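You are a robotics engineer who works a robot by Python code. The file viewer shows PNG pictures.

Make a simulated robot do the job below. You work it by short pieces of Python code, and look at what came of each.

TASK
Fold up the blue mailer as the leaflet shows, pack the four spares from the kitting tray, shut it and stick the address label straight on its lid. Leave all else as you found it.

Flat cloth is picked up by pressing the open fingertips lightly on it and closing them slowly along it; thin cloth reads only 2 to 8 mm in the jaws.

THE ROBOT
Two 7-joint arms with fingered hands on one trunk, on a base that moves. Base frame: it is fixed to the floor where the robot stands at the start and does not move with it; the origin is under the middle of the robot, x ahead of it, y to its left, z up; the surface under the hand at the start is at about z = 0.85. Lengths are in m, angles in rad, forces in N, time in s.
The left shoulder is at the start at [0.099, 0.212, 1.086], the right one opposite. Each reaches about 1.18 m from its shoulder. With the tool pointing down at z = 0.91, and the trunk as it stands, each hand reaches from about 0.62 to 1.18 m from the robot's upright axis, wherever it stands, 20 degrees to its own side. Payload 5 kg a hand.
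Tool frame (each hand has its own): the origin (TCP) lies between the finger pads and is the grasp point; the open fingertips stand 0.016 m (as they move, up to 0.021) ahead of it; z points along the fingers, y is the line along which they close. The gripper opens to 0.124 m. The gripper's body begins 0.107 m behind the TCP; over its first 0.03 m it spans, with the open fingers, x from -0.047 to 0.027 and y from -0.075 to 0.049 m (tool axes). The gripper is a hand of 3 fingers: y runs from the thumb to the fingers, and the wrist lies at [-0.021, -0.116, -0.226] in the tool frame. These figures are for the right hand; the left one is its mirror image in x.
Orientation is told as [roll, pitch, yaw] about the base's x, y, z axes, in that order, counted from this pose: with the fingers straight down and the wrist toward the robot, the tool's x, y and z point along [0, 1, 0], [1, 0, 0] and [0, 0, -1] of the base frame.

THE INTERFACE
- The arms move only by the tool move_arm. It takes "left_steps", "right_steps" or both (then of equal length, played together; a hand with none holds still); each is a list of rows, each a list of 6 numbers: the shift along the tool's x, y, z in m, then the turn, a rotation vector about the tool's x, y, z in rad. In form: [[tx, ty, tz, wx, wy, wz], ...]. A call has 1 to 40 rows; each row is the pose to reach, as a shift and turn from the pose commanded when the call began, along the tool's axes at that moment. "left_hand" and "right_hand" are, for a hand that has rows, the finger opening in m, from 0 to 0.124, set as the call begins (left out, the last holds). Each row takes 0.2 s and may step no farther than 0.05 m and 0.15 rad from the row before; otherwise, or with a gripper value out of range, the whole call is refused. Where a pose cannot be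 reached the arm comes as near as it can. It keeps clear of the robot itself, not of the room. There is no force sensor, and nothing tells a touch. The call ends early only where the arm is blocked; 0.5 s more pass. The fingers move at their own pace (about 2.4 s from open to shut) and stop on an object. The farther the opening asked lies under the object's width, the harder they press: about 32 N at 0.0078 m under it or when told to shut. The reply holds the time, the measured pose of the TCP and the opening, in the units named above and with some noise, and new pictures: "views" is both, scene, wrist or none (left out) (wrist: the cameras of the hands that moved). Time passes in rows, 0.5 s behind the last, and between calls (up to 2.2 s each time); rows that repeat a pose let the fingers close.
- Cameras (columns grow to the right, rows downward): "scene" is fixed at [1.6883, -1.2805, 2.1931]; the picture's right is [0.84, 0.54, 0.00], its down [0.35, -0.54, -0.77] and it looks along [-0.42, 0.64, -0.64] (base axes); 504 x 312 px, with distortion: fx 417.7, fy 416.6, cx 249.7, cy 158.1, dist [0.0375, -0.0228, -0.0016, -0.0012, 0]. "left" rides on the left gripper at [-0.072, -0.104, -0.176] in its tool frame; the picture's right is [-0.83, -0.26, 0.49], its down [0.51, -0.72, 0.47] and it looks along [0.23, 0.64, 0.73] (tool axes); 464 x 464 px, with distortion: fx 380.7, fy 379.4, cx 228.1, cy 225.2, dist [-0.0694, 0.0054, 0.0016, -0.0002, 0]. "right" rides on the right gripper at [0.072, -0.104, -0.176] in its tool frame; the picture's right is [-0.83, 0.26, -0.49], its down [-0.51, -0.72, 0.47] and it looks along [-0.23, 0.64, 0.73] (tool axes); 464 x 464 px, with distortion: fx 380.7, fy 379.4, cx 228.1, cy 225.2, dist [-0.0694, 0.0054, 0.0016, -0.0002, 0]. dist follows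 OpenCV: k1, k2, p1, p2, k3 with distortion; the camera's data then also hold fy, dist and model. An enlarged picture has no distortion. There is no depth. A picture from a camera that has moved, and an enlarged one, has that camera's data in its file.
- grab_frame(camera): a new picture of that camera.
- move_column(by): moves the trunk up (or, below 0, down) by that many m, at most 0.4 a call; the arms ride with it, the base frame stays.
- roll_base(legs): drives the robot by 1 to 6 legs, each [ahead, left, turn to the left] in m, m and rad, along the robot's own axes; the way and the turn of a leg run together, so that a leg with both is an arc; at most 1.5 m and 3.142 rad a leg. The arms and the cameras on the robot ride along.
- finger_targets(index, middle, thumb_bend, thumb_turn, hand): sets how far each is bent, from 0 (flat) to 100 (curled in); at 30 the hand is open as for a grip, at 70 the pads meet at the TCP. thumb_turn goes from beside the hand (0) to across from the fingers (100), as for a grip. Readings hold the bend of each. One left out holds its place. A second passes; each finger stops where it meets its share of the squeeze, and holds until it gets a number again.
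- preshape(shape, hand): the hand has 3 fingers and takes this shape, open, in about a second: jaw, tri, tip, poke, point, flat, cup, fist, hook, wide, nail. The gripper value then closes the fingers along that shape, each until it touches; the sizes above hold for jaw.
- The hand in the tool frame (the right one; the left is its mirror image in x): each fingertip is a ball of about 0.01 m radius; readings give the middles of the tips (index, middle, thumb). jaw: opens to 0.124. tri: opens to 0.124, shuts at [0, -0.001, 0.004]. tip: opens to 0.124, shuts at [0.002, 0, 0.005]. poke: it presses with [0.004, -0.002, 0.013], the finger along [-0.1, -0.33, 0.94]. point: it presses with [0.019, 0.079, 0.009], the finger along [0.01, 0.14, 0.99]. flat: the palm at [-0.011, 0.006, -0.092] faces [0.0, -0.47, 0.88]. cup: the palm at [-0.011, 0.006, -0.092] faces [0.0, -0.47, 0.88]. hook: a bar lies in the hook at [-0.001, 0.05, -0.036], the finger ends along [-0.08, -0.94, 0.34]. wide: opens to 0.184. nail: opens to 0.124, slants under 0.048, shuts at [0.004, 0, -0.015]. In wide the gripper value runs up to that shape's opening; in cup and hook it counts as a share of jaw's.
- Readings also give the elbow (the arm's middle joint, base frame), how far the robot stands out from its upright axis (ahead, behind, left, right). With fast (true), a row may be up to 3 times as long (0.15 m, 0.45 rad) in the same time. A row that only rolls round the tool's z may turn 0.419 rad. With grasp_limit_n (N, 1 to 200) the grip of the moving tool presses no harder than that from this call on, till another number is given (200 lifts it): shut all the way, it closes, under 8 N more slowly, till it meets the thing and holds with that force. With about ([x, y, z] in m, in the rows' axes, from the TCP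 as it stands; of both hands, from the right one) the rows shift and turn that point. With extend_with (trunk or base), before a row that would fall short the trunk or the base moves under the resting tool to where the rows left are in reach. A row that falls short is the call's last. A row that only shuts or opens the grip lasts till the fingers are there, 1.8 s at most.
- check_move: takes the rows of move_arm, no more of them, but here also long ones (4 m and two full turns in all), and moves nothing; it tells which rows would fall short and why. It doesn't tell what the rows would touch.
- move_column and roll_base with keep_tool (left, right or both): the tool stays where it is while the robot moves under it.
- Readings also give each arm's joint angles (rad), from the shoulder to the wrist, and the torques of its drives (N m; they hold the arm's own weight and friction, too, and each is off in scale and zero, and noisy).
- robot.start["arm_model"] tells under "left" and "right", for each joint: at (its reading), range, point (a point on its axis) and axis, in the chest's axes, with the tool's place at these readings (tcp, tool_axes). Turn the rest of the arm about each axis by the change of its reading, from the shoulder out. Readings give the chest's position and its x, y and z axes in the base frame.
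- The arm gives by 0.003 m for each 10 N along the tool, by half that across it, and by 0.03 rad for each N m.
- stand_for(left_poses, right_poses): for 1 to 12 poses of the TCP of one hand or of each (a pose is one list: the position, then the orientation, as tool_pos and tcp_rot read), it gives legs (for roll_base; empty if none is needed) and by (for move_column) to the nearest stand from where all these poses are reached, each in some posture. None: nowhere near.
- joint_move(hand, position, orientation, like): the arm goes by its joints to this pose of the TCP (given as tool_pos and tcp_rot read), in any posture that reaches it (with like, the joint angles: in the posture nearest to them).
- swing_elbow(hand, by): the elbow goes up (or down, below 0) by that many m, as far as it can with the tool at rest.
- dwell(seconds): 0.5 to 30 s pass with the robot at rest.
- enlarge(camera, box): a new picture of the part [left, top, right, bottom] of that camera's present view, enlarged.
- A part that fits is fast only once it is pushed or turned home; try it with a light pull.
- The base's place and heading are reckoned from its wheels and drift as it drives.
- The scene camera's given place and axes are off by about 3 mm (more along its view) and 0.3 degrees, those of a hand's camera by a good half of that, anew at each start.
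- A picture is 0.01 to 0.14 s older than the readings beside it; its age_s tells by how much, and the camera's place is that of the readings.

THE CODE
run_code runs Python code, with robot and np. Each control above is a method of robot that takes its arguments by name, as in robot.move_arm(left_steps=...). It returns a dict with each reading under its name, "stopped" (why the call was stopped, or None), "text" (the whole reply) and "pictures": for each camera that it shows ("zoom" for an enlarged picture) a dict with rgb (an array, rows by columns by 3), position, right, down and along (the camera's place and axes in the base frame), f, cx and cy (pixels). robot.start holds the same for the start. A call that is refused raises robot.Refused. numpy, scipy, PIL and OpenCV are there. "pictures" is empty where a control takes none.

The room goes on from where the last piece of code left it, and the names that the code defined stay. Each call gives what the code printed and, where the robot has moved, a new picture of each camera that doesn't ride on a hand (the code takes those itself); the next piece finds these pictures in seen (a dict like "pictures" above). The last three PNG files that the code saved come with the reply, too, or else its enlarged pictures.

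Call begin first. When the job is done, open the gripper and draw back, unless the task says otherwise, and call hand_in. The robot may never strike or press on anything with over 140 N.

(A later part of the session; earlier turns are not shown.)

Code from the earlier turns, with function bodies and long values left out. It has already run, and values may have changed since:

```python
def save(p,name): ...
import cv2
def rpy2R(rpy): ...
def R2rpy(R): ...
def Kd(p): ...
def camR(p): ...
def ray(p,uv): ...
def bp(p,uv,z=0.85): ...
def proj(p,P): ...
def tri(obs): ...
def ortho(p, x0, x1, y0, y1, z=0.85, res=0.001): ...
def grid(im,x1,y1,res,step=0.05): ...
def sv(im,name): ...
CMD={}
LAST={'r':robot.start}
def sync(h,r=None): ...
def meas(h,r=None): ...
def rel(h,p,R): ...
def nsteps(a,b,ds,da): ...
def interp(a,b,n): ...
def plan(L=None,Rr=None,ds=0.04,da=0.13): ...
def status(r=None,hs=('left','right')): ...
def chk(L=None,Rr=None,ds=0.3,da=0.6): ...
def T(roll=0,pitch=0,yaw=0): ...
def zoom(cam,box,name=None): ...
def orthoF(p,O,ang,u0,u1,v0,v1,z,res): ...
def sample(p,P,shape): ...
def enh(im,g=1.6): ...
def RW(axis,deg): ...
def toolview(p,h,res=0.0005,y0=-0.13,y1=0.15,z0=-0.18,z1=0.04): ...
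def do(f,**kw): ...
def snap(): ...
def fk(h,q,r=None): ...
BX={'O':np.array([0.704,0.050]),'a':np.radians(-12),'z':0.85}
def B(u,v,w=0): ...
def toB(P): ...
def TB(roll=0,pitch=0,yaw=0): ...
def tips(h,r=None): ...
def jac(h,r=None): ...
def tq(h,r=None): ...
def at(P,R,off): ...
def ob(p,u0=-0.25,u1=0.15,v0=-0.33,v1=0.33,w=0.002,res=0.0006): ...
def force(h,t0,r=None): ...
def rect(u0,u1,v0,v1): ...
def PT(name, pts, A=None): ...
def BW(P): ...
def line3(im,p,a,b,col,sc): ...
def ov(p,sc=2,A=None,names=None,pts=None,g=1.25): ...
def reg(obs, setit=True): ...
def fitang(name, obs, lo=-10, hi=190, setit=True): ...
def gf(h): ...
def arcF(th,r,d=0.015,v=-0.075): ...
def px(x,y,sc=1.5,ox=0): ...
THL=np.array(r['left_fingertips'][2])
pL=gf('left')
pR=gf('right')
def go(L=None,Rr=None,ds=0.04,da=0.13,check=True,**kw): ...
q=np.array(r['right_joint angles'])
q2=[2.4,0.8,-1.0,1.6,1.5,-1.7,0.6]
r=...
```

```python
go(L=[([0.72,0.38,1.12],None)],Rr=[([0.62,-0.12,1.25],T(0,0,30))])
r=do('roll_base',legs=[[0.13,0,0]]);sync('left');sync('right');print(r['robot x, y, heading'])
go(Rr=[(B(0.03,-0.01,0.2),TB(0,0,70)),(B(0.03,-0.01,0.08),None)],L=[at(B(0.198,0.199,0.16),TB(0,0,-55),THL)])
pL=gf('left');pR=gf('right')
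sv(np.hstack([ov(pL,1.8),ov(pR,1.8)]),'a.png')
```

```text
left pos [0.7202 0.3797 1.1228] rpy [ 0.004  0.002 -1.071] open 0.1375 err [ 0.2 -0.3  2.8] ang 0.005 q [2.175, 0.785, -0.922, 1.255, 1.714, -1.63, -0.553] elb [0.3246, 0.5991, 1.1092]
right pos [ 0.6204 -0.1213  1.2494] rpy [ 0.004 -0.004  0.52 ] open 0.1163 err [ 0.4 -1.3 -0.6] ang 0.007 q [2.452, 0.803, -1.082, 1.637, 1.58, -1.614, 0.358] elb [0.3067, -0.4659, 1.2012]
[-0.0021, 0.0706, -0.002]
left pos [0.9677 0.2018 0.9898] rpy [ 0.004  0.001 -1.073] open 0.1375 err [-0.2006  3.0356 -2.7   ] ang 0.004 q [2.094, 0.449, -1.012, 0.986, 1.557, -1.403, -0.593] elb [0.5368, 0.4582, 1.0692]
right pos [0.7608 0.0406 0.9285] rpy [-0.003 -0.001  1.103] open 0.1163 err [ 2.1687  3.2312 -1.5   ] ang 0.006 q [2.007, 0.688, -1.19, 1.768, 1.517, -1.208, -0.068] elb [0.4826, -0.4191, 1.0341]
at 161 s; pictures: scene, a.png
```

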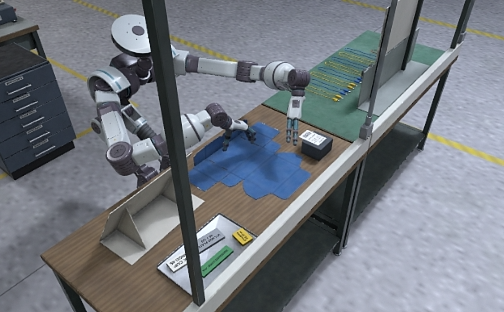

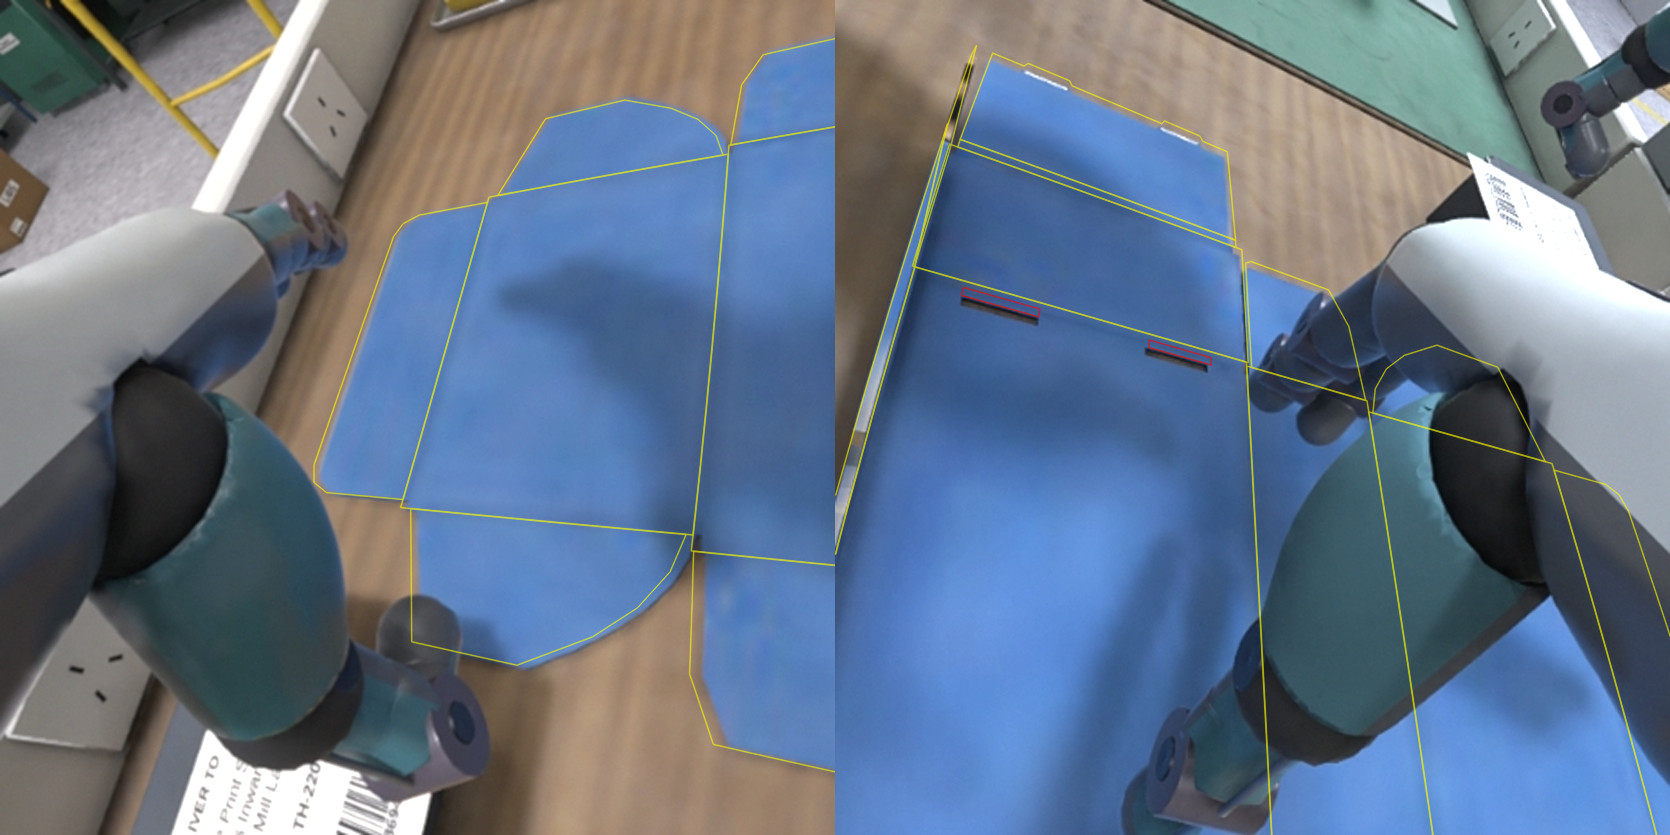

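```python
zq=zoom('scene',[290,120,345,165])
print(tri([(pR,px(1468,153,1.8,835)),(zq,(181,67))]))
print(tri([(pL,px(207,732,1.8)),(zq,(255,177))]))
for uv in [(123,115),(181,67),(313,125),(255,177)]: print(bp(zq,uv,0.915))
print(bp(zq,(137,228)),bp(zq,(264,288)),bp(zq,(348,206)))
```

```text
(array([0.9911, 0.3344, 0.9295]), [np.float64(0.007578581833170046), np.float64(0.0075785818331701085)])
(array([1.09  , 0.2627, 0.9266]), [np.float64(0.0021826550012828895), np.float64(0.002182655001282757)])
[0.9701 0.2881 0.915 ]
[0.9785 0.3652 0.915 ]
[1.0926 0.353  0.915 ]
[1.084  0.2739 0.915 ]
[1.0071 0.2504 0.85  ] [1.1154 0.2391 0.85  ] [1.1266 0.3588 0.85  ]
at 163 s; pictures: 173_zoom.png
```

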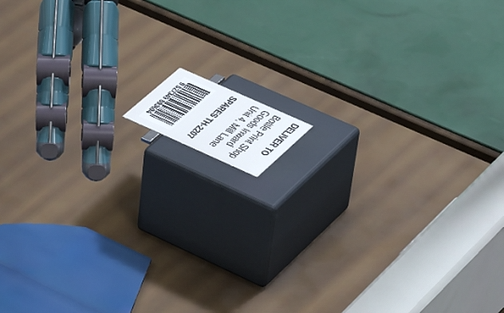

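```python
BX['O']=B(-0.003,-0.001)[:2]
go(Rr=[(B(0.03,-0.01,0.03),None)],ds=0.02)
go(Rr=[(B(0.03,-0.01,0.011),None)],ds=0.005)
print(toB(tips('right')),LAST['r']['right_bend'])
Rn=TB(0,0,-55)
go(L=[at(B(0.192,0.194,0.03),Rn,THL)],ds=0.02)
def feel(h,poses,thr=2.0,axis=2,sign=1,verbose=True):
    t0=None;e0=None
    for ps in poses:
        r=go(**{('L' if h=='left' else 'Rr'):[ps]},quiet=True,check=False)
        e=(meas(h)[0]-CMD[h][0])*1000
        if t0 is None:t0=tq(h);e0=e
        F=-force(h,t0)
        if verbose:print(toB(CMD[h][0]),'err',e.round(1),'F',F.round(1),'tips w',toB(tips(h))[:,2])
        if sign*(e[axis]-e0[axis])>thr: break
    return r
feel('left',[at(B(0.192,0.194,w),Rn,THL) for w in np.arange(0.024,0.008,-0.0015)],thr=3.0)
pL=gf('left');pR=gf('right')
sv(np.hstack([ov(pL,1.8),ov(pR,1.8)]),'a.png')
```

```text
right pos [0.7578 0.0378 0.8794] rpy [-0.003 -0.001  1.103] open 0.1163 err [ 2.263   1.0832 -0.6   ] ang 0.006 q [1.939, 0.702, -1.204, 1.791, 1.464, -1.161, -0.077] elb [0.4713, -0.4253, 1.0083]
right pos [0.7551 0.0368 0.8676] rpy [-0.007 -0.018  1.102] open 0.1158 err [-0.437   0.0832  6.6   ] ang 0.020 q [1.927, 0.714, -1.218, 1.799, 1.452, -1.121, -0.08] elb [0.4665, -0.4323, 1.0023]
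[[ 0.0451  0.0602  0.0153]
 [ 0.0691  0.051   0.0151]
 [ 0.0046 -0.0787  0.0139]] [31.0, 30.0, 33.0, 97.0]
left pos [0.9599 0.1932 0.8618] rpy [ 0.004  0.    -1.073] open 0.1375 err [ 1.6238 -0.6277 -0.7   ] ang 0.004 q [1.936, 0.485, -1.044, 1.072, 1.527, -1.26, -0.609] elb [0.5251, 0.4773, 0.9998]
[0.2135 0.1692 0.0065] err [ 0.8  0.6 -0.4] F [-0. -0. -0.] tips w [0.036  0.0298 0.0236]
[0.2135 0.1692 0.005 ] err [-0.6 -0.5 -0.4] F [ 0.1 -1.1  1. ] tips w [0.0345 0.0283 0.0221]
[0.2135 0.1692 0.0035] err [-0.3  1.2  0.6] F [-1.2 -0.6  1.1] tips w [0.034  0.0278 0.0216]
[0.2135 0.1692 0.002 ] err [ 1.1  0.6 -1.7] F [-1.1  0.4  1.1] tips w [0.0302 0.024  0.0178]
[0.2135 0.1692 0.0005] err [-0.9 -0.  -0.2] F [-0.3  0.   0.7] tips w [0.0302 0.024  0.0178]
[ 0.2135  0.1692 -0.001 ] err [ 0.4  0.6 -1. ] F [-0.6  0.9  1.3] tips w [0.0279 0.0217 0.0155]
[ 0.2135  0.1692 -0.0025] err [ 0.6  0.9 -0.4] F [-1.6  0.9  0.8] tips w [0.0271 0.021  0.0146]
[ 0.2135  0.1692 -0.004 ] err [ 0.7 -0.5 -0.6] F [0.1 1.2 1.3] tips w [0.0254 0.0193 0.0129]
[ 0.2135  0.1692 -0.0055] err [-0.5 -0.3  0.2] F [-1.8  1.2  1.8] tips w [0.0246 0.0184 0.0122]
[ 0.2135  0.1692 -0.007 ] err [-0.7 -0.7  1.6] F [-2.6  1.8  4.8] tips w [0.0245 0.0184 0.0114]
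[ 0.2135  0.1692 -0.0085] err [-0.4 -0.7  3. ] F [-2.2  1.3  5.7] tips w [0.0242 0.018  0.0122]
at 182 s; pictures: scene, a.png
```

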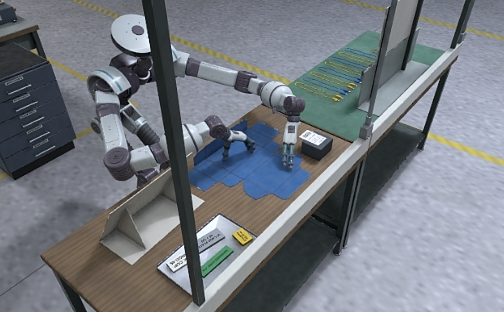

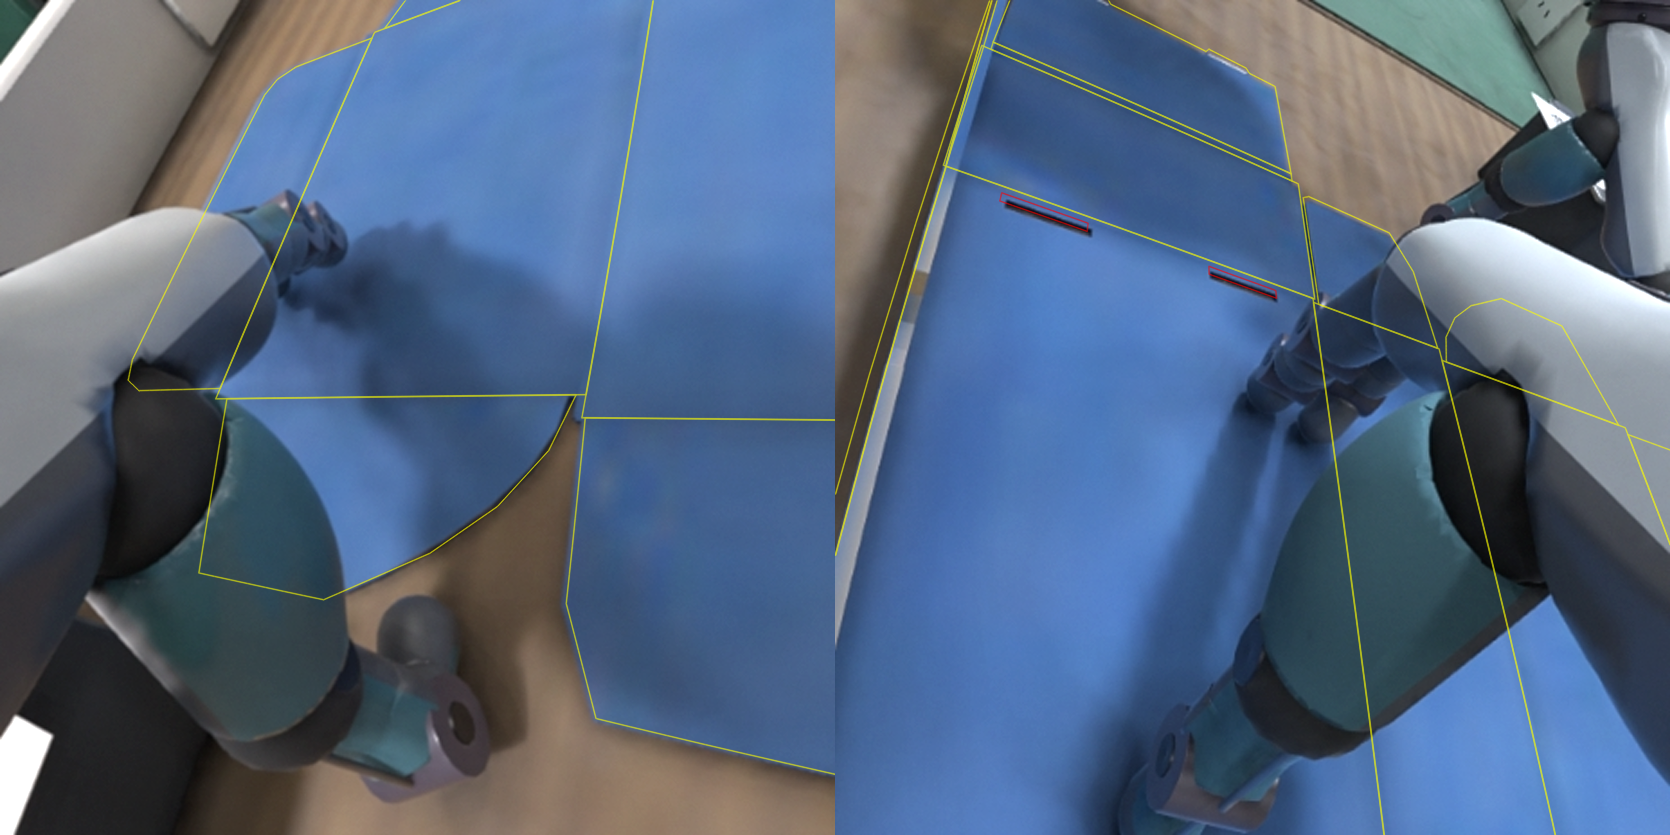

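```python
dirn=np.array([np.cos(np.radians(-55)),np.sin(np.radians(-55))])
def nl(s,w,R=None): return at(B(0.192+dirn[0]*s,0.194+dirn[1]*s,w),Rn if R is None else R,THL)
feel('left',[nl(s,0.0105) for s in np.arange(0,0.0241,0.003)],thr=30)
p1=zoom('left',[160,240,340,420])
go(L=[nl(0.025,0.016),nl(0.027,0.025)],ds=0.003)
p2=zoom('left',[160,240,340,420])
sv(np.hstack([ov(p1,1.5),ov(p2,1.5)]),'a.png');zoom('scene',[250,130,320,200],'b.png')
```

```text
[ 0.2135  0.1692 -0.007 ] err [-0.2 -0.8  1.5] F [-0. -0. -0.] tips w [0.0242 0.018  0.0122]
[ 0.2153  0.1667 -0.007 ] err [ 0.9 -0.7  1.1] F [ 2.7 -1.2 -0.6] tips w [0.0237 0.0174 0.0118]
[ 0.217   0.1642 -0.007 ] err [-0.8  1.4  1.9] F [ 2.2  0.1 -0.6] tips w [0.0245 0.0182 0.0113]
[ 0.2187  0.1618 -0.007 ] err [-0.5  0.9  0.9] F [-0.2 -0.2 -1.2] tips w [0.0237 0.0175 0.0103]
[ 0.2204  0.1593 -0.007 ] err [0.  0.  1.4] F [ 0.1 -0.3 -1.8] tips w [0.0242 0.018  0.0108]
[ 0.2221  0.1569 -0.007 ] err [-0.6 -0.8  0.8] F [ 2.7 -0.6 -1.8] tips w [0.0236 0.0174 0.0102]
[ 0.2239  0.1544 -0.007 ] err [-0.7  0.3  1.1] F [ 4.1 -1.  -3.4] tips w [0.0239 0.0177 0.0105]
[ 0.2256  0.152  -0.007 ] err [0.  0.6 0.8] F [ 2.3  0.9 -2.5] tips w [0.0235 0.0173 0.0109]
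[ 0.2273  0.1495 -0.007 ] err [-0.   2.7  0.5] F [ 1.6  2.8 -0.9] tips w [0.0232 0.017  0.0108]
left pos [0.9713 0.1699 0.8574] rpy [ 0.004  0.003 -1.073] open 0.1376 err [ 0.155  -0.1917 -0.1   ] ang 0.005 q [1.948, 0.433, -1.058, 1.014, 1.517, -1.246, -0.616] elb [0.5362, 0.4532, 1.0013]
at 193 s; pictures: scene, a.png, b.png
```

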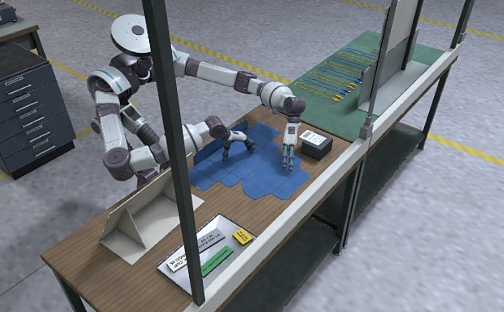

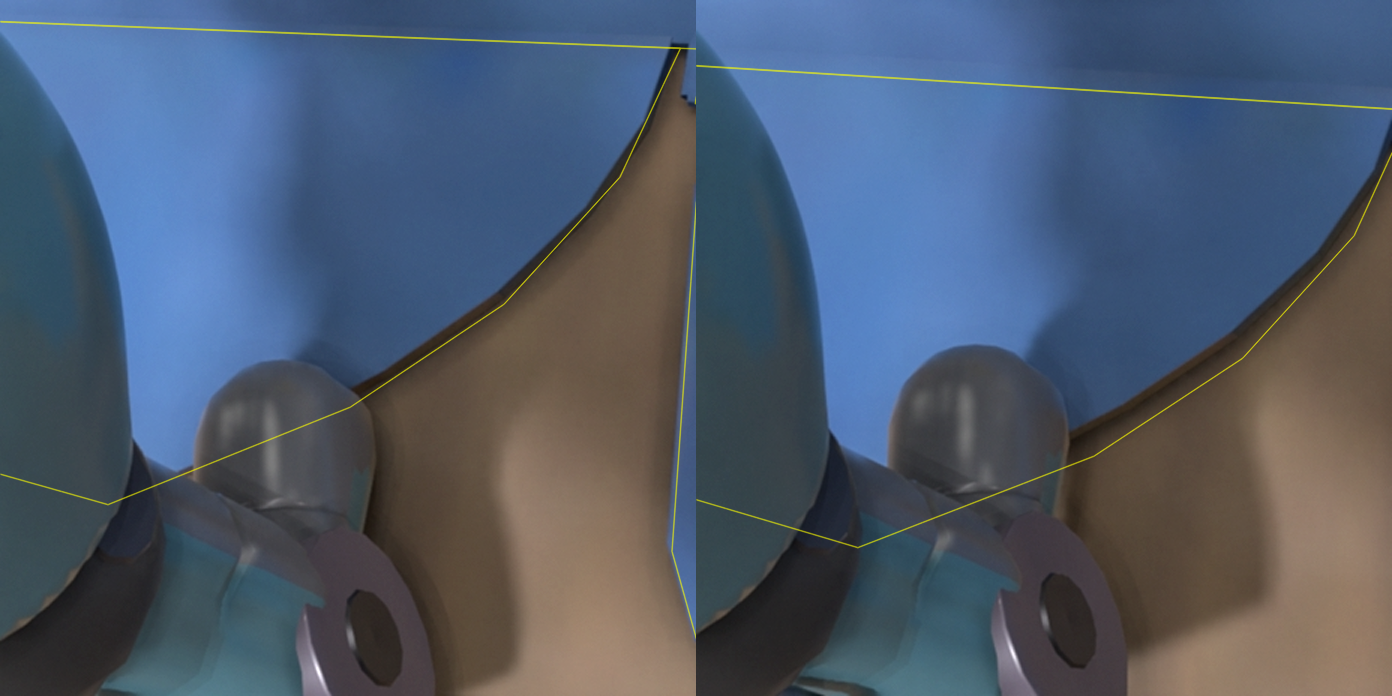

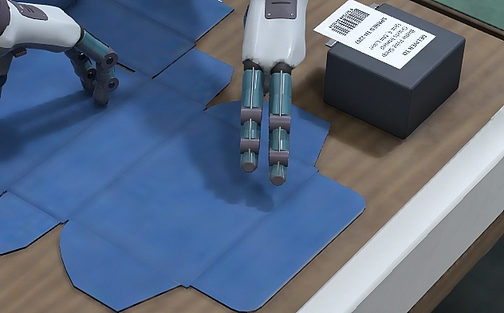

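```python
go(L=[nl(0.014,0.025),nl(0.014,0.014)],ds=0.005,quiet=True)
feel('left',[nl(s,0.0095) for s in np.arange(0.014,0.0281,0.002)],thr=30)
p1=zoom('left',[160,240,340,420])
feel('left',[nl(s,0.0095) for s in np.arange(0.028,0.0341,0.002)],thr=30)
p2=zoom('left',[160,240,340,420])
sv(np.hstack([ov(p1,1.5),ov(p2,1.5)]),'a.png');print(LAST['r']['left_fingertips']);status()
```

```text
[ 0.2216  0.1577 -0.008 ] err [0.2 0.6 2.2] F [-0. -0. -0.] tips w [0.0239 0.0177 0.011 ]
[ 0.2227  0.1561 -0.008 ] err [-1.4 -0.2  1.9] F [-0.9  0.3  0.1] tips w [0.0233 0.0171 0.011 ]
[ 0.2239  0.1544 -0.008 ] err [0.7 0.6 2.3] F [ 1.6  0.5 -0.3] tips w [0.0237 0.0175 0.0114]
[ 0.225   0.1528 -0.008 ] err [-0.4  0.6  1.8] F [-1.   0.6  0.9] tips w [0.0232 0.017  0.0109]
[ 0.2262  0.1511 -0.008 ] err [0.2 0.1 2.5] F [ 1.4  0.1 -0.2] tips w [0.0239 0.0177 0.0116]
[ 0.2273  0.1495 -0.008 ] err [-1.2  1.8  2. ] F [ 1.5  0.2 -1.2] tips w [0.0235 0.0172 0.0111]
[ 0.2285  0.1479 -0.008 ] err [-1.2  1.4  2.2] F [ 1.5  2.3 -0.3] tips w [0.0238 0.0175 0.0117]
[ 0.2296  0.1462 -0.008 ] err [-2.   0.8  1.5] F [-0.5  2.8  1.2] tips w [0.0231 0.0168 0.0096]
[ 0.2296  0.1462 -0.008 ] err [-2.   0.7  1.5] F [-0. -0. -0.] tips w [0.0231 0.0168 0.0096]
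[ 0.2307  0.1446 -0.008 ] err [-0.7  2.   2.1] F [ 1.2 -1.6 -0.6] tips w [0.024  0.0178 0.0101]
[ 0.2319  0.143  -0.008 ] err [-1.2  1.7  1.3] F [-1.1 -1.8 -0.6] tips w [0.0229 0.0166 0.0094]
[ 0.233   0.1413 -0.008 ] err [-0.4  1.6  2.3] F [-0.2 -1.7 -0.6] tips w [0.0239 0.0176 0.011 ]
[[-0.0156, 0.1186, -0.0301], [0.0154, 0.1298, -0.0238], [-0.0021, -0.0347, -0.0166]]
left pos [0.9741 0.1655 0.8443] rpy [ 0.004  0.004 -1.073] open 0.1403 err [-0.3813  1.562   2.3   ] ang 0.006 q [1.934, 0.415, -1.049, 0.993, 1.501, -1.239, -0.627] elb [0.536, 0.4435, 0.9958]
right pos [0.7552 0.0378 0.8664] rpy [-0.008 -0.022  1.102] open 0.1163 err [-0.337   1.0832  5.4   ] ang 0.024 q [1.922, 0.716, -1.22, 1.799, 1.449, -1.115, -0.08] elb [0.4655, -0.4288, 1.0037]
at 204 s; pictures: scene, a.png
```

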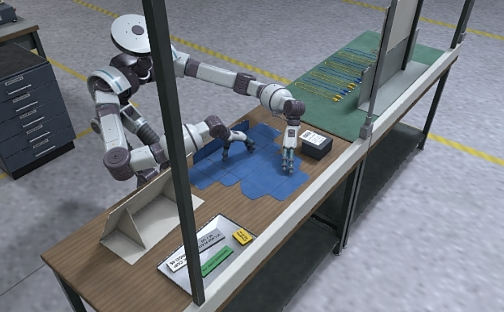

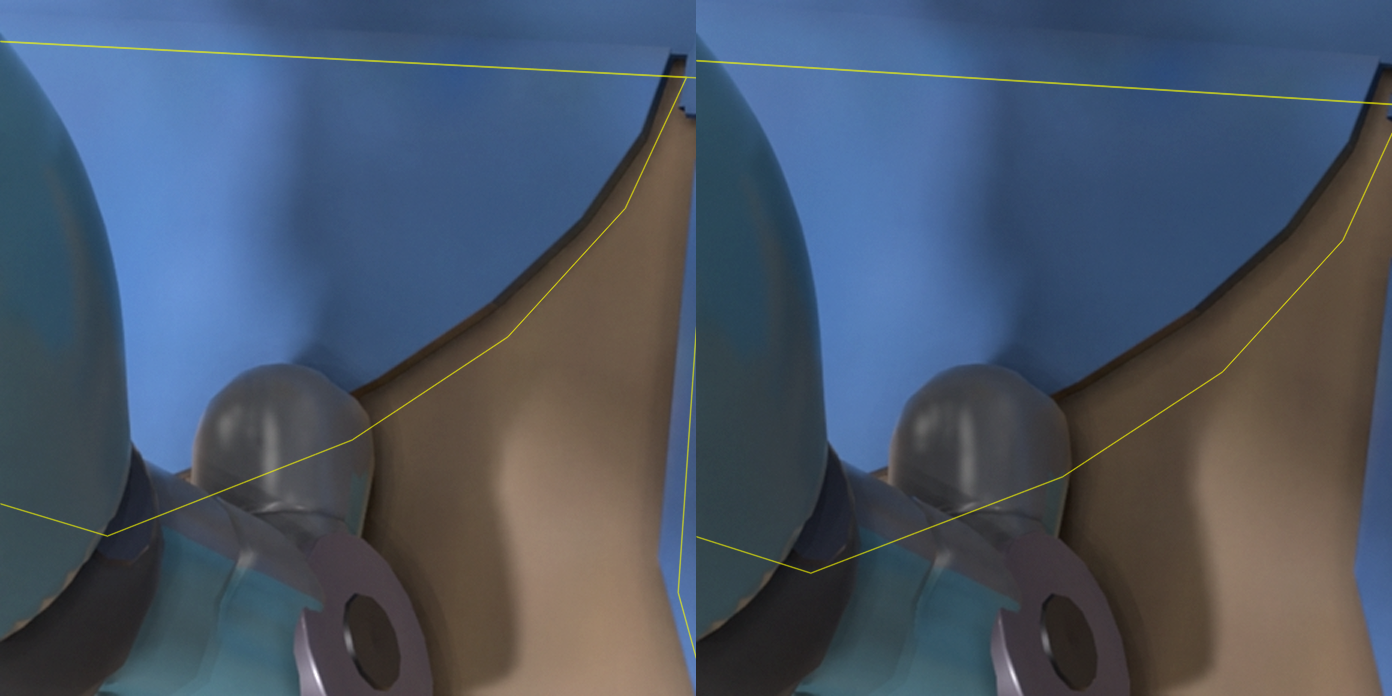

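```python
go(L=[nl(0.034,0.013),nl(0.036,0.019),nl(0.038,0.026)],ds=0.002)
p2=zoom('left',[160,240,340,420])
sv(ov(p2,1.5),'a.png');zoom('scene',[250,130,320,200],'b.png')
```

```text
left pos [0.9779 0.1602 0.8583] rpy [ 0.003  0.    -1.074] open 0.1376 err [ 1.5122 -0.2215 -0.2   ] ang 0.003 q [1.95, 0.403, -1.042, 0.983, 1.499, -1.251, -0.623] elb [0.5386, 0.4412, 1.0032]
at 210 s; pictures: scene, a.png, b.png
```

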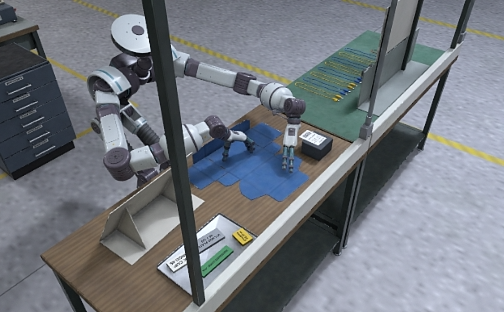

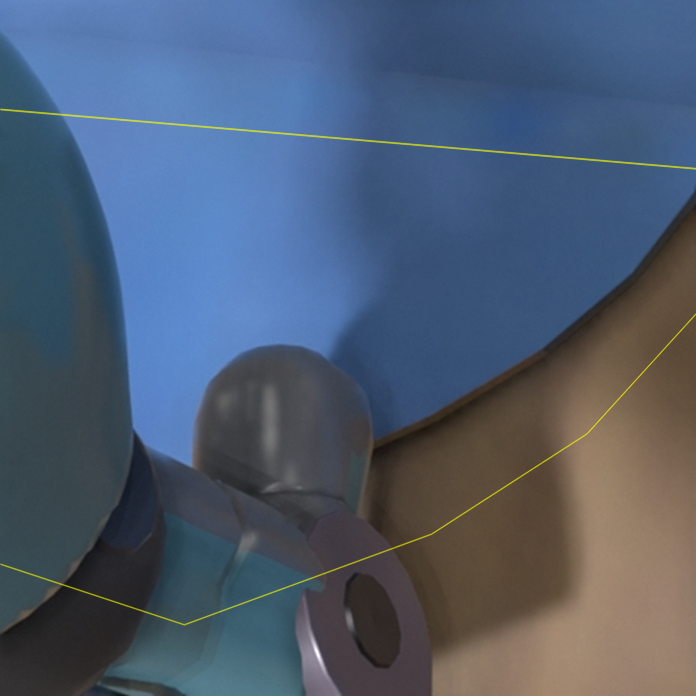

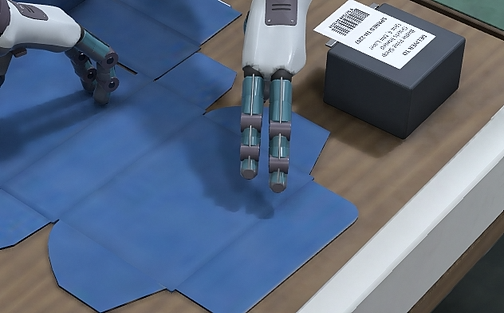

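```python
go(L=[nl(0.02,0.04),nl(0.0,0.06),(B(0.1,0.22,0.16),None)],Rr=[(CMD['right'][0]+[0,0,0.04],None),(B(0.0,-0.03,0.15),TB(0,0,50))])
do('preshape',shape='jaw',hand='left')
pL=gf('left');pR=gf('right')
sv(np.hstack([ov(pL,1.8),ov(pR,1.8)]),'a.png')
def RB(x,y,z):
    return RW([0,0,1],np.degrees(BX['a']))@np.array([x,y,z],float).T
def Rwall(phi):
    t=np.radians(phi);return RB([-np.cos(t),0,-np.sin(t)],[np.sin(t),0,-np.cos(t)],[0,-1,0])
chk(L=[(B(0.05,0.25,0.2),TB(0,0,0)),(B(0.1,0.25,0.2),Rwall(90)),(B(0.1,0.25,0.2),Rwall(0)),(B(0.1,0.25,0.09),Rwall(0)),(B(0.1,0.14,0.09),Rwall(0))])
```

```text
left pos [0.8505 0.2558 1.0088] rpy [ 0.003 -0.003 -1.071] open 0.1376 err [-0.7585 -1.4556 -1.2   ] ang 0.005 q [2.007, 0.724, -0.963, 1.447, 1.616, -1.431, -0.398] elb [0.4664, 0.5761, 1.0451]
right pos [0.7229 0.0197 1.0033] rpy [ 0.    -0.006  0.76 ] open 0.1215 err [-0.5557 -0.561   3.3   ] ang 0.006 q [2.107, 0.757, -1.169, 1.946, 1.377, -1.314, 0.415] elb [0.464, -0.4469, 1.0795]
every row is in reach
left fingertips at the last pose, as now bent (base frame): [[0.849, 0.174, 0.868], [0.825, 0.174, 0.868], [0.843, 0.175, 1.012]]
at 213 s; pictures: scene, a.png
```

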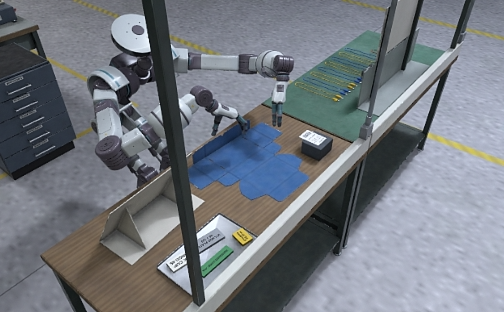

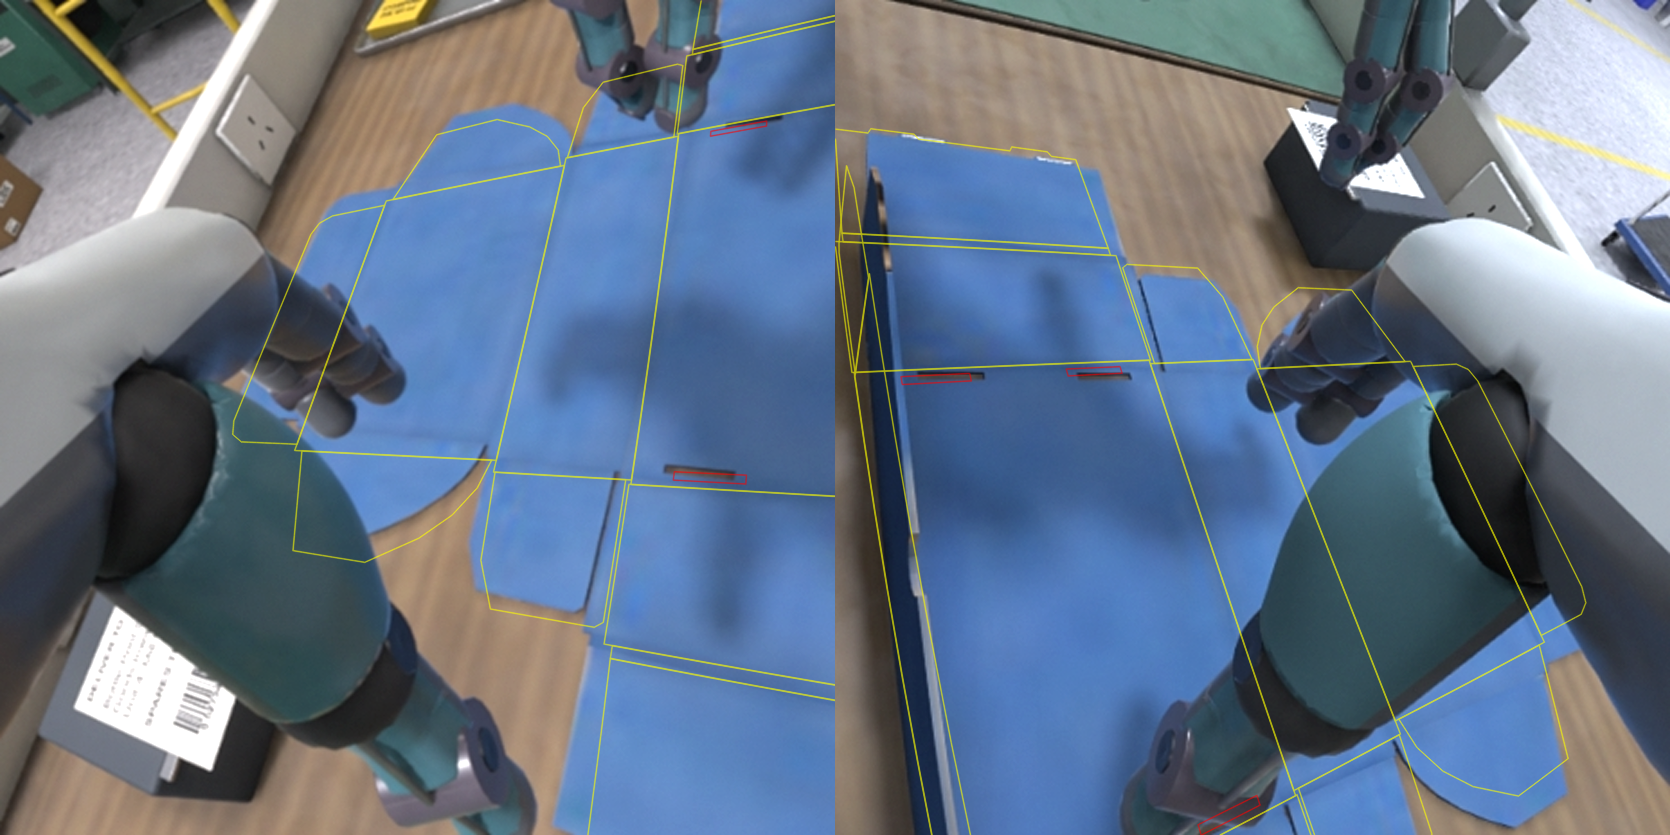

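```python
def blue(im):
    im=im.astype(float);return (im[...,2]-im[...,0])/(im.sum(-1)/3+25)
def slots(p,win=0.035):
    out=[];res=0.0004
    for su in(1,-1):
        for s in(1,-1):
            u0,v0=su*.044,s*.122
            im=orthoF(p,BX['O'],BX['a'],u0-win-.01,u0+win+.01,v0-win,v0+win,BX['z']+0.0025,res)
            bl=cv2.GaussianBlur(blue(im),(0,0),1.0)
            bg=cv2.medianBlur((np.clip(bl,0,1.27)*200).astype(np.uint8),41)/200.
            m=((bl<0.55*bg)&(bg>0.3)).astype(np.uint8)
            n,lab,st,cen=cv2.connectedComponentsWithStats(m)
            best=None
            for i in range(1,n):
                x,y,w,h,a=st[i]
                if x==0 or y==0 or x+w==m.shape[1] or y+h==m.shape[0]:continue
                if 0.029<h*res<0.042 and a/h*res<0.008 and w*res<0.016:
                    yy,xx=np.nonzero(lab==i)
                    c=(u0+win+.01-(y+h/2-0.5)*res,v0+win-xx.mean()*res)
                    d=np.hypot(c[0]-u0,c[1]-v0)
                    if best is None or d<best[0]:best=(d,c)
            if best: out.append((p,tuple(proj(p,B(*best[1],0.0025))[0]),(u0,v0,0.0025)))
    return out
def autoreg(*ps,setit=True):
    obs=sum([slots(p) for p in ps],[]);print('slots',[o[2][:2] for o in obs])
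    if len({o[2] for o in obs})>=2: reg(obs,setit)
autoreg(pL,setit=False);autoreg(pR,setit=False);autoreg(pL,pR)
sv(np.hstack([ov(pL,1.5),ov(pR,1.5)]),'a.png')
```

```text
slots [(0.044, 0.122)]
slots [(0.044, 0.122), (-0.044, 0.122)]
O [0.7261 0.049 ] a -9.784737633812297 shift [-0.0007 -0.0011] res mm [1.184  1.0899]
slots [(0.044, 0.122), (0.044, 0.122), (-0.044, 0.122)]
O [0.7265 0.0492] a -9.406443691253415 shift [-0.0002 -0.0009] res mm [0.9624 1.0068 1.4496]
at 213 s; pictures: a.png
```

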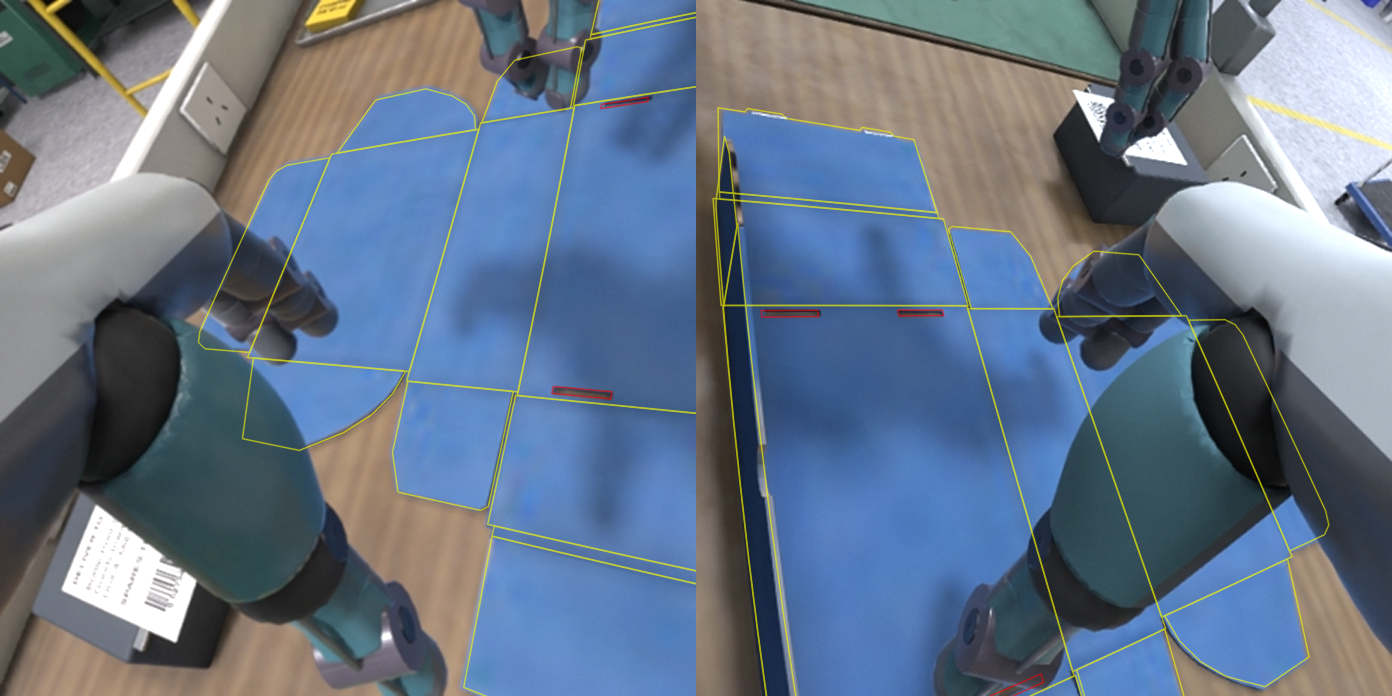

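```python
go(L=[(B(0.05,0.3,0.22),TB(0,0,0)),(B(0.08,0.32,0.22),Rwall(90)),(B(0.09,0.33,0.2),Rwall(0))],lh=0.11)
go(Rr=[(B(-0.0835,0.04,0.14),TB(0,0,0))],rh=0.04)
r=go(Rr=[(B(-0.0835,0.04,0.058),None)],ds=0.02,views='wrist')
sv(np.hstack([ov(gf('left'),1.5),ov(r['pictures']['right'],1.5)]),'a.png')
```

```text
left pos [0.8699 0.3609 1.0494] rpy [-1.719  1.568 -0.312] open 0.1117 err [ 0.6379  0.8589 -0.6   ] ang 0.003 q [2.033, 0.78, -1.019, 0.963, 2.169, -1.787, 1.761] elb [0.4569, 0.5965, 1.0507]
right pos [0.6488 0.1024 0.9906] rpy [ 0.005 -0.006 -0.162] open 0.0384 err [-1.8983  0.1032  0.6   ] ang 0.008 q [2.286, 0.492, -1.388, 2.121, 1.107, -1.831, 1.674] elb [0.5289, -0.3359, 1.1448]
right pos [0.6501 0.1026 0.9085] rpy [ 0.    -0.001 -0.167] open 0.0397 err [-0.5983  0.3032  0.5   ] ang 0.003 q [2.257, 0.501, -1.534, 2.149, 1.018, -1.738, 1.752] elb [0.5282, -0.3433, 1.12]
at 224 s; pictures: scene, a.png
```

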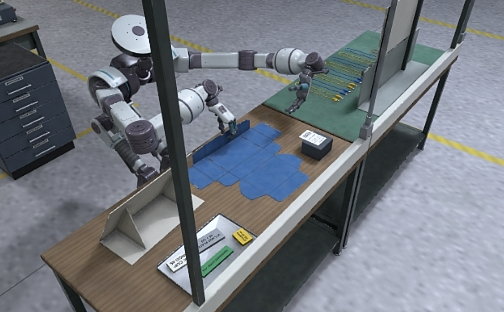

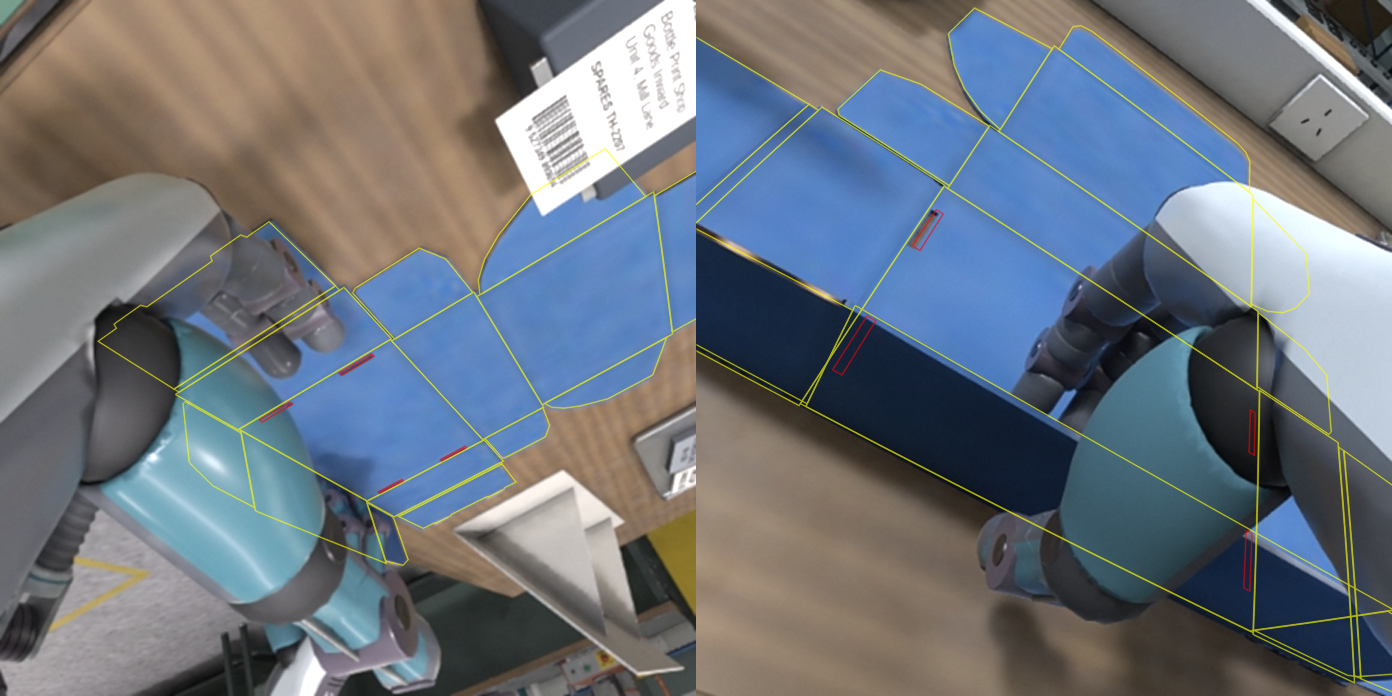

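```python
r=go(Rr=[(None,None)],rh=0.0,grasp_limit_n=25);print(r['right_fingertips'])
go(Rr=[(B(-0.0835,0.04,0.063),None)],ds=0.005,quiet=True)
BX['O']=np.array([0.69,0.082]);BX['a']=np.radians(-11)
go(Rr=[(B(-0.0835,0.04,0.063),TB(0,0,0))],ds=0.01,quiet=True)
r=go(Rr=[(B(-0.0835,0.04,0.058),TB(0,0,0))],ds=0.005)
pL=gf('left');pR=gf('right');autoreg(pL,pR,setit=False)
sv(np.hstack([ov(pL,1.5),ov(pR,1.5)]),'a.png')
```

```text
right pos [0.6501 0.1026 0.9087] rpy [ 0.    -0.003 -0.169] open 0.0008 err [-0.5983  0.3032  0.7   ] ang 0.006 q [2.257, 0.501, -1.534, 2.149, 1.016, -1.738, 1.752] elb [0.5282, -0.3433, 1.12]
[[0.0094, 0.0062, 0.0045], [-0.0151, 0.009, 0.0038], [0.0004, -0.0126, 0.0029]]
right pos [0.6165 0.1379 0.9096] rpy [-0.001 -0.004 -0.19 ] open 0.0001 err [0.8335 0.7024 1.6   ] ang 0.005 q [2.33, 0.41, -1.587, 2.173, 1.08, -1.765, 1.897] elb [0.5454, -0.2991, 1.1499]
slots [(0.044, 0.122)]
at 230 s; pictures: scene, a.png
```

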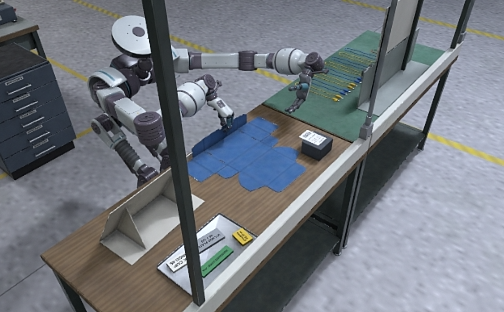

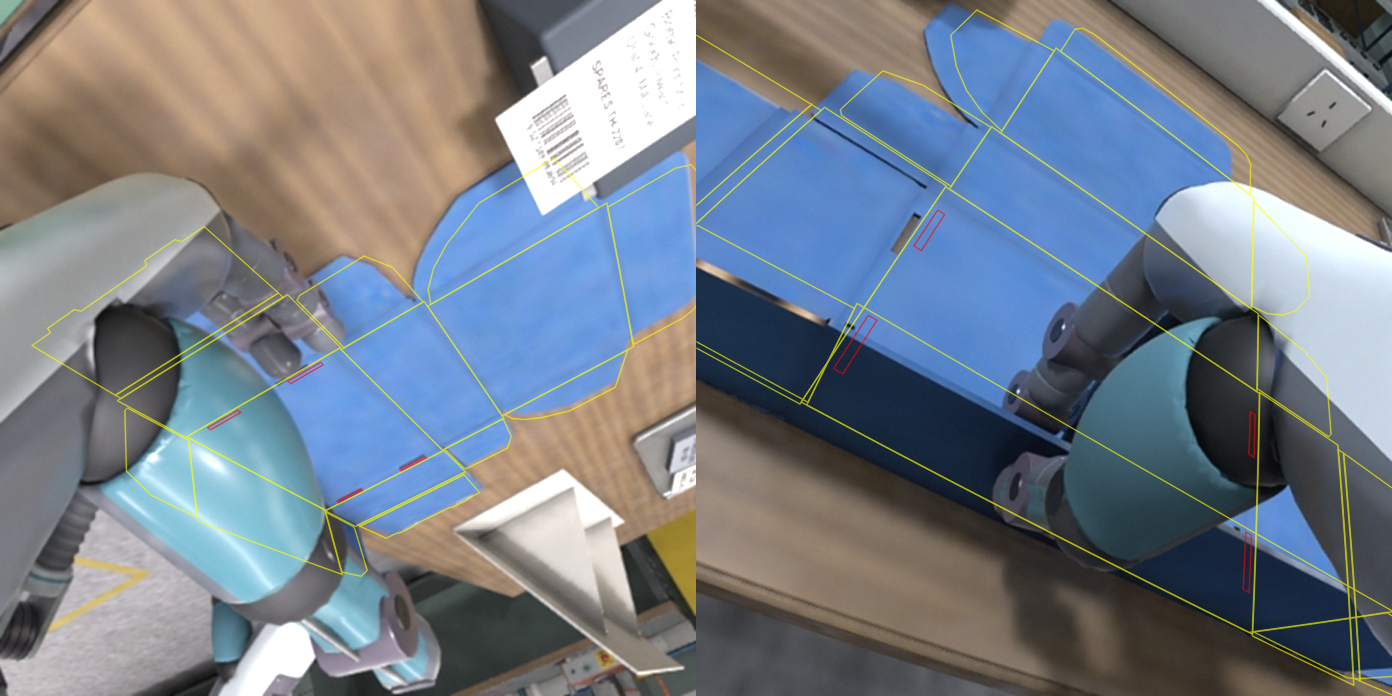

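```python
zq=zoom('scene',[225,105,345,195],'b.png')
print('wing corner',tri([(pL,px(470,190)),(pR,px(924,32,ox=696))]))
print('ear corner',tri([(pL,px(343,255)),(pR,px(852,70,ox=696))]))
print('label near right',bp(pL,px(542,215),0.926),'near left',bp(pL,px(496,120),0.926))
print('notch',toB(tri([(pL,px(415,297)),(pR,px(978,127,ox=696))])[0]))
```

```text
wing corner (array([0.9544, 0.2384, 0.848 ]), [np.float64(0.0041578683803882984), np.float64(0.004157868380388187)])
ear corner (array([0.8607, 0.2681, 0.8516]), [np.float64(0.0024103720747208628), np.float64(0.002410372074720979)])
label near right [0.9807 0.2557 0.926 ] near left [0.989  0.3313 0.926 ]
notch [ 0.1575  0.1324 -0.    ]
at 230 s; pictures: b.png
```

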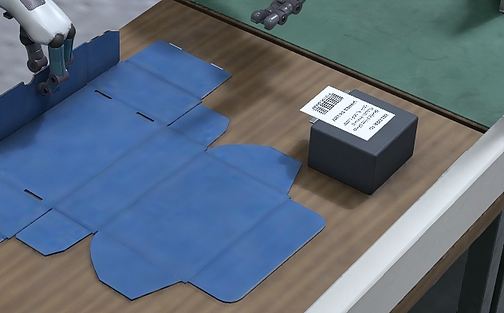

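```python
d=B(0,-0.025)-B(0,0)
go(Rr=[(CMD['right'][0]+[0,0,0.004],None),(CMD['right'][0]+d+[0,0,0.004],None),(CMD['right'][0]+d,None)],ds=0.008,quiet=True)
BX['O']=B(0,0.012-0.025)[:2]
G0=CMD['right']
ux=B(1,0)-B(0,0);vx=B(0,1)-B(0,0)
go(L=[(B(0.145,0.30,0.13),Rwall(0))])
go(Rr=[(G0[0]+[0,0,0.075]-vx*0.01,RW(ux,9)@G0[1])],ds=0.01)
pL=gf('left');pR=gf('right')
sv(np.hstack([ov(pL,1.5),ov(pR,1.5)]),'a.png');zq=zoom('scene',[190,90,345,205],'b.png')
```

```text
left pos [0.8872 0.3365 0.9789] rpy [ 2.913  1.568 -1.994] open 0.1117 err [ 0.1019  0.4403 -1.1   ] ang 0.004 q [1.981, 0.721, -1.045, 0.897, 2.147, -1.758, 1.667] elb [0.4716, 0.5728, 1.0259]
right pos [0.609  0.1034 0.9834] rpy [ 0.157 -0.001 -0.191] open 0.0001 err [0.0118 0.5593 0.4   ] ang 0.001 q [2.346, 0.569, -1.452, 2.265, 1.133, -1.705, 1.885] elb [0.5124, -0.3677, 1.1632]
at 234 s; pictures: scene, a.png, b.png
```

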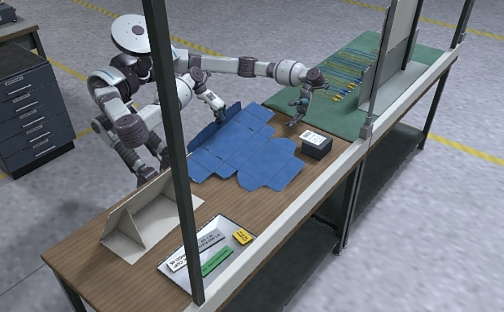

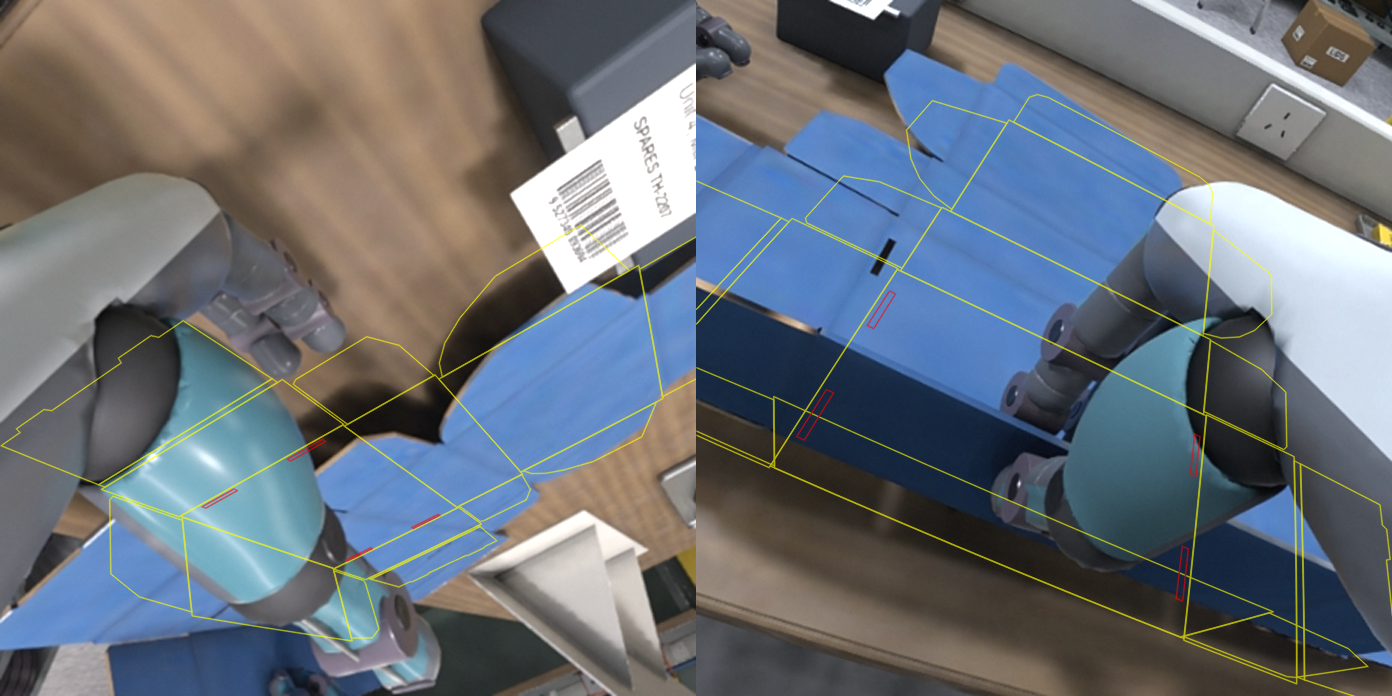

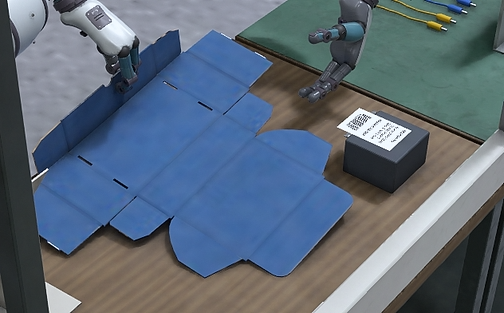

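```python
for n,a,b in [('ear corner',px(360,434),px(822,112,ox=696)),('ear chamfer',px(398,432),px(862,120,ox=696)),('notch',px(441,441),px(941,160,ox=696)),('wing',px(567,292),px(885,75,ox=696))]:
    X,e=tri([(pL,a),(pR,b)]);print(n,toB(X),np.array(e))
print(toB(tips('left')))
```

```text
ear corner [0.1225 0.2131 0.0696] [0.0009 0.0009]
ear chamfer [0.1372 0.1908 0.067 ] [0.0012 0.0012]
notch [0.1477 0.1335 0.0567] [0.0002 0.0002]
wing [0.2507 0.2154 0.046 ] [0.0127 0.0127]
[[0.1527 0.2957 0.0651]
 [0.1294 0.2955 0.0645]
 [0.1453 0.2962 0.1942]]
at 234 s; pictures: none, as the robot has not moved
```

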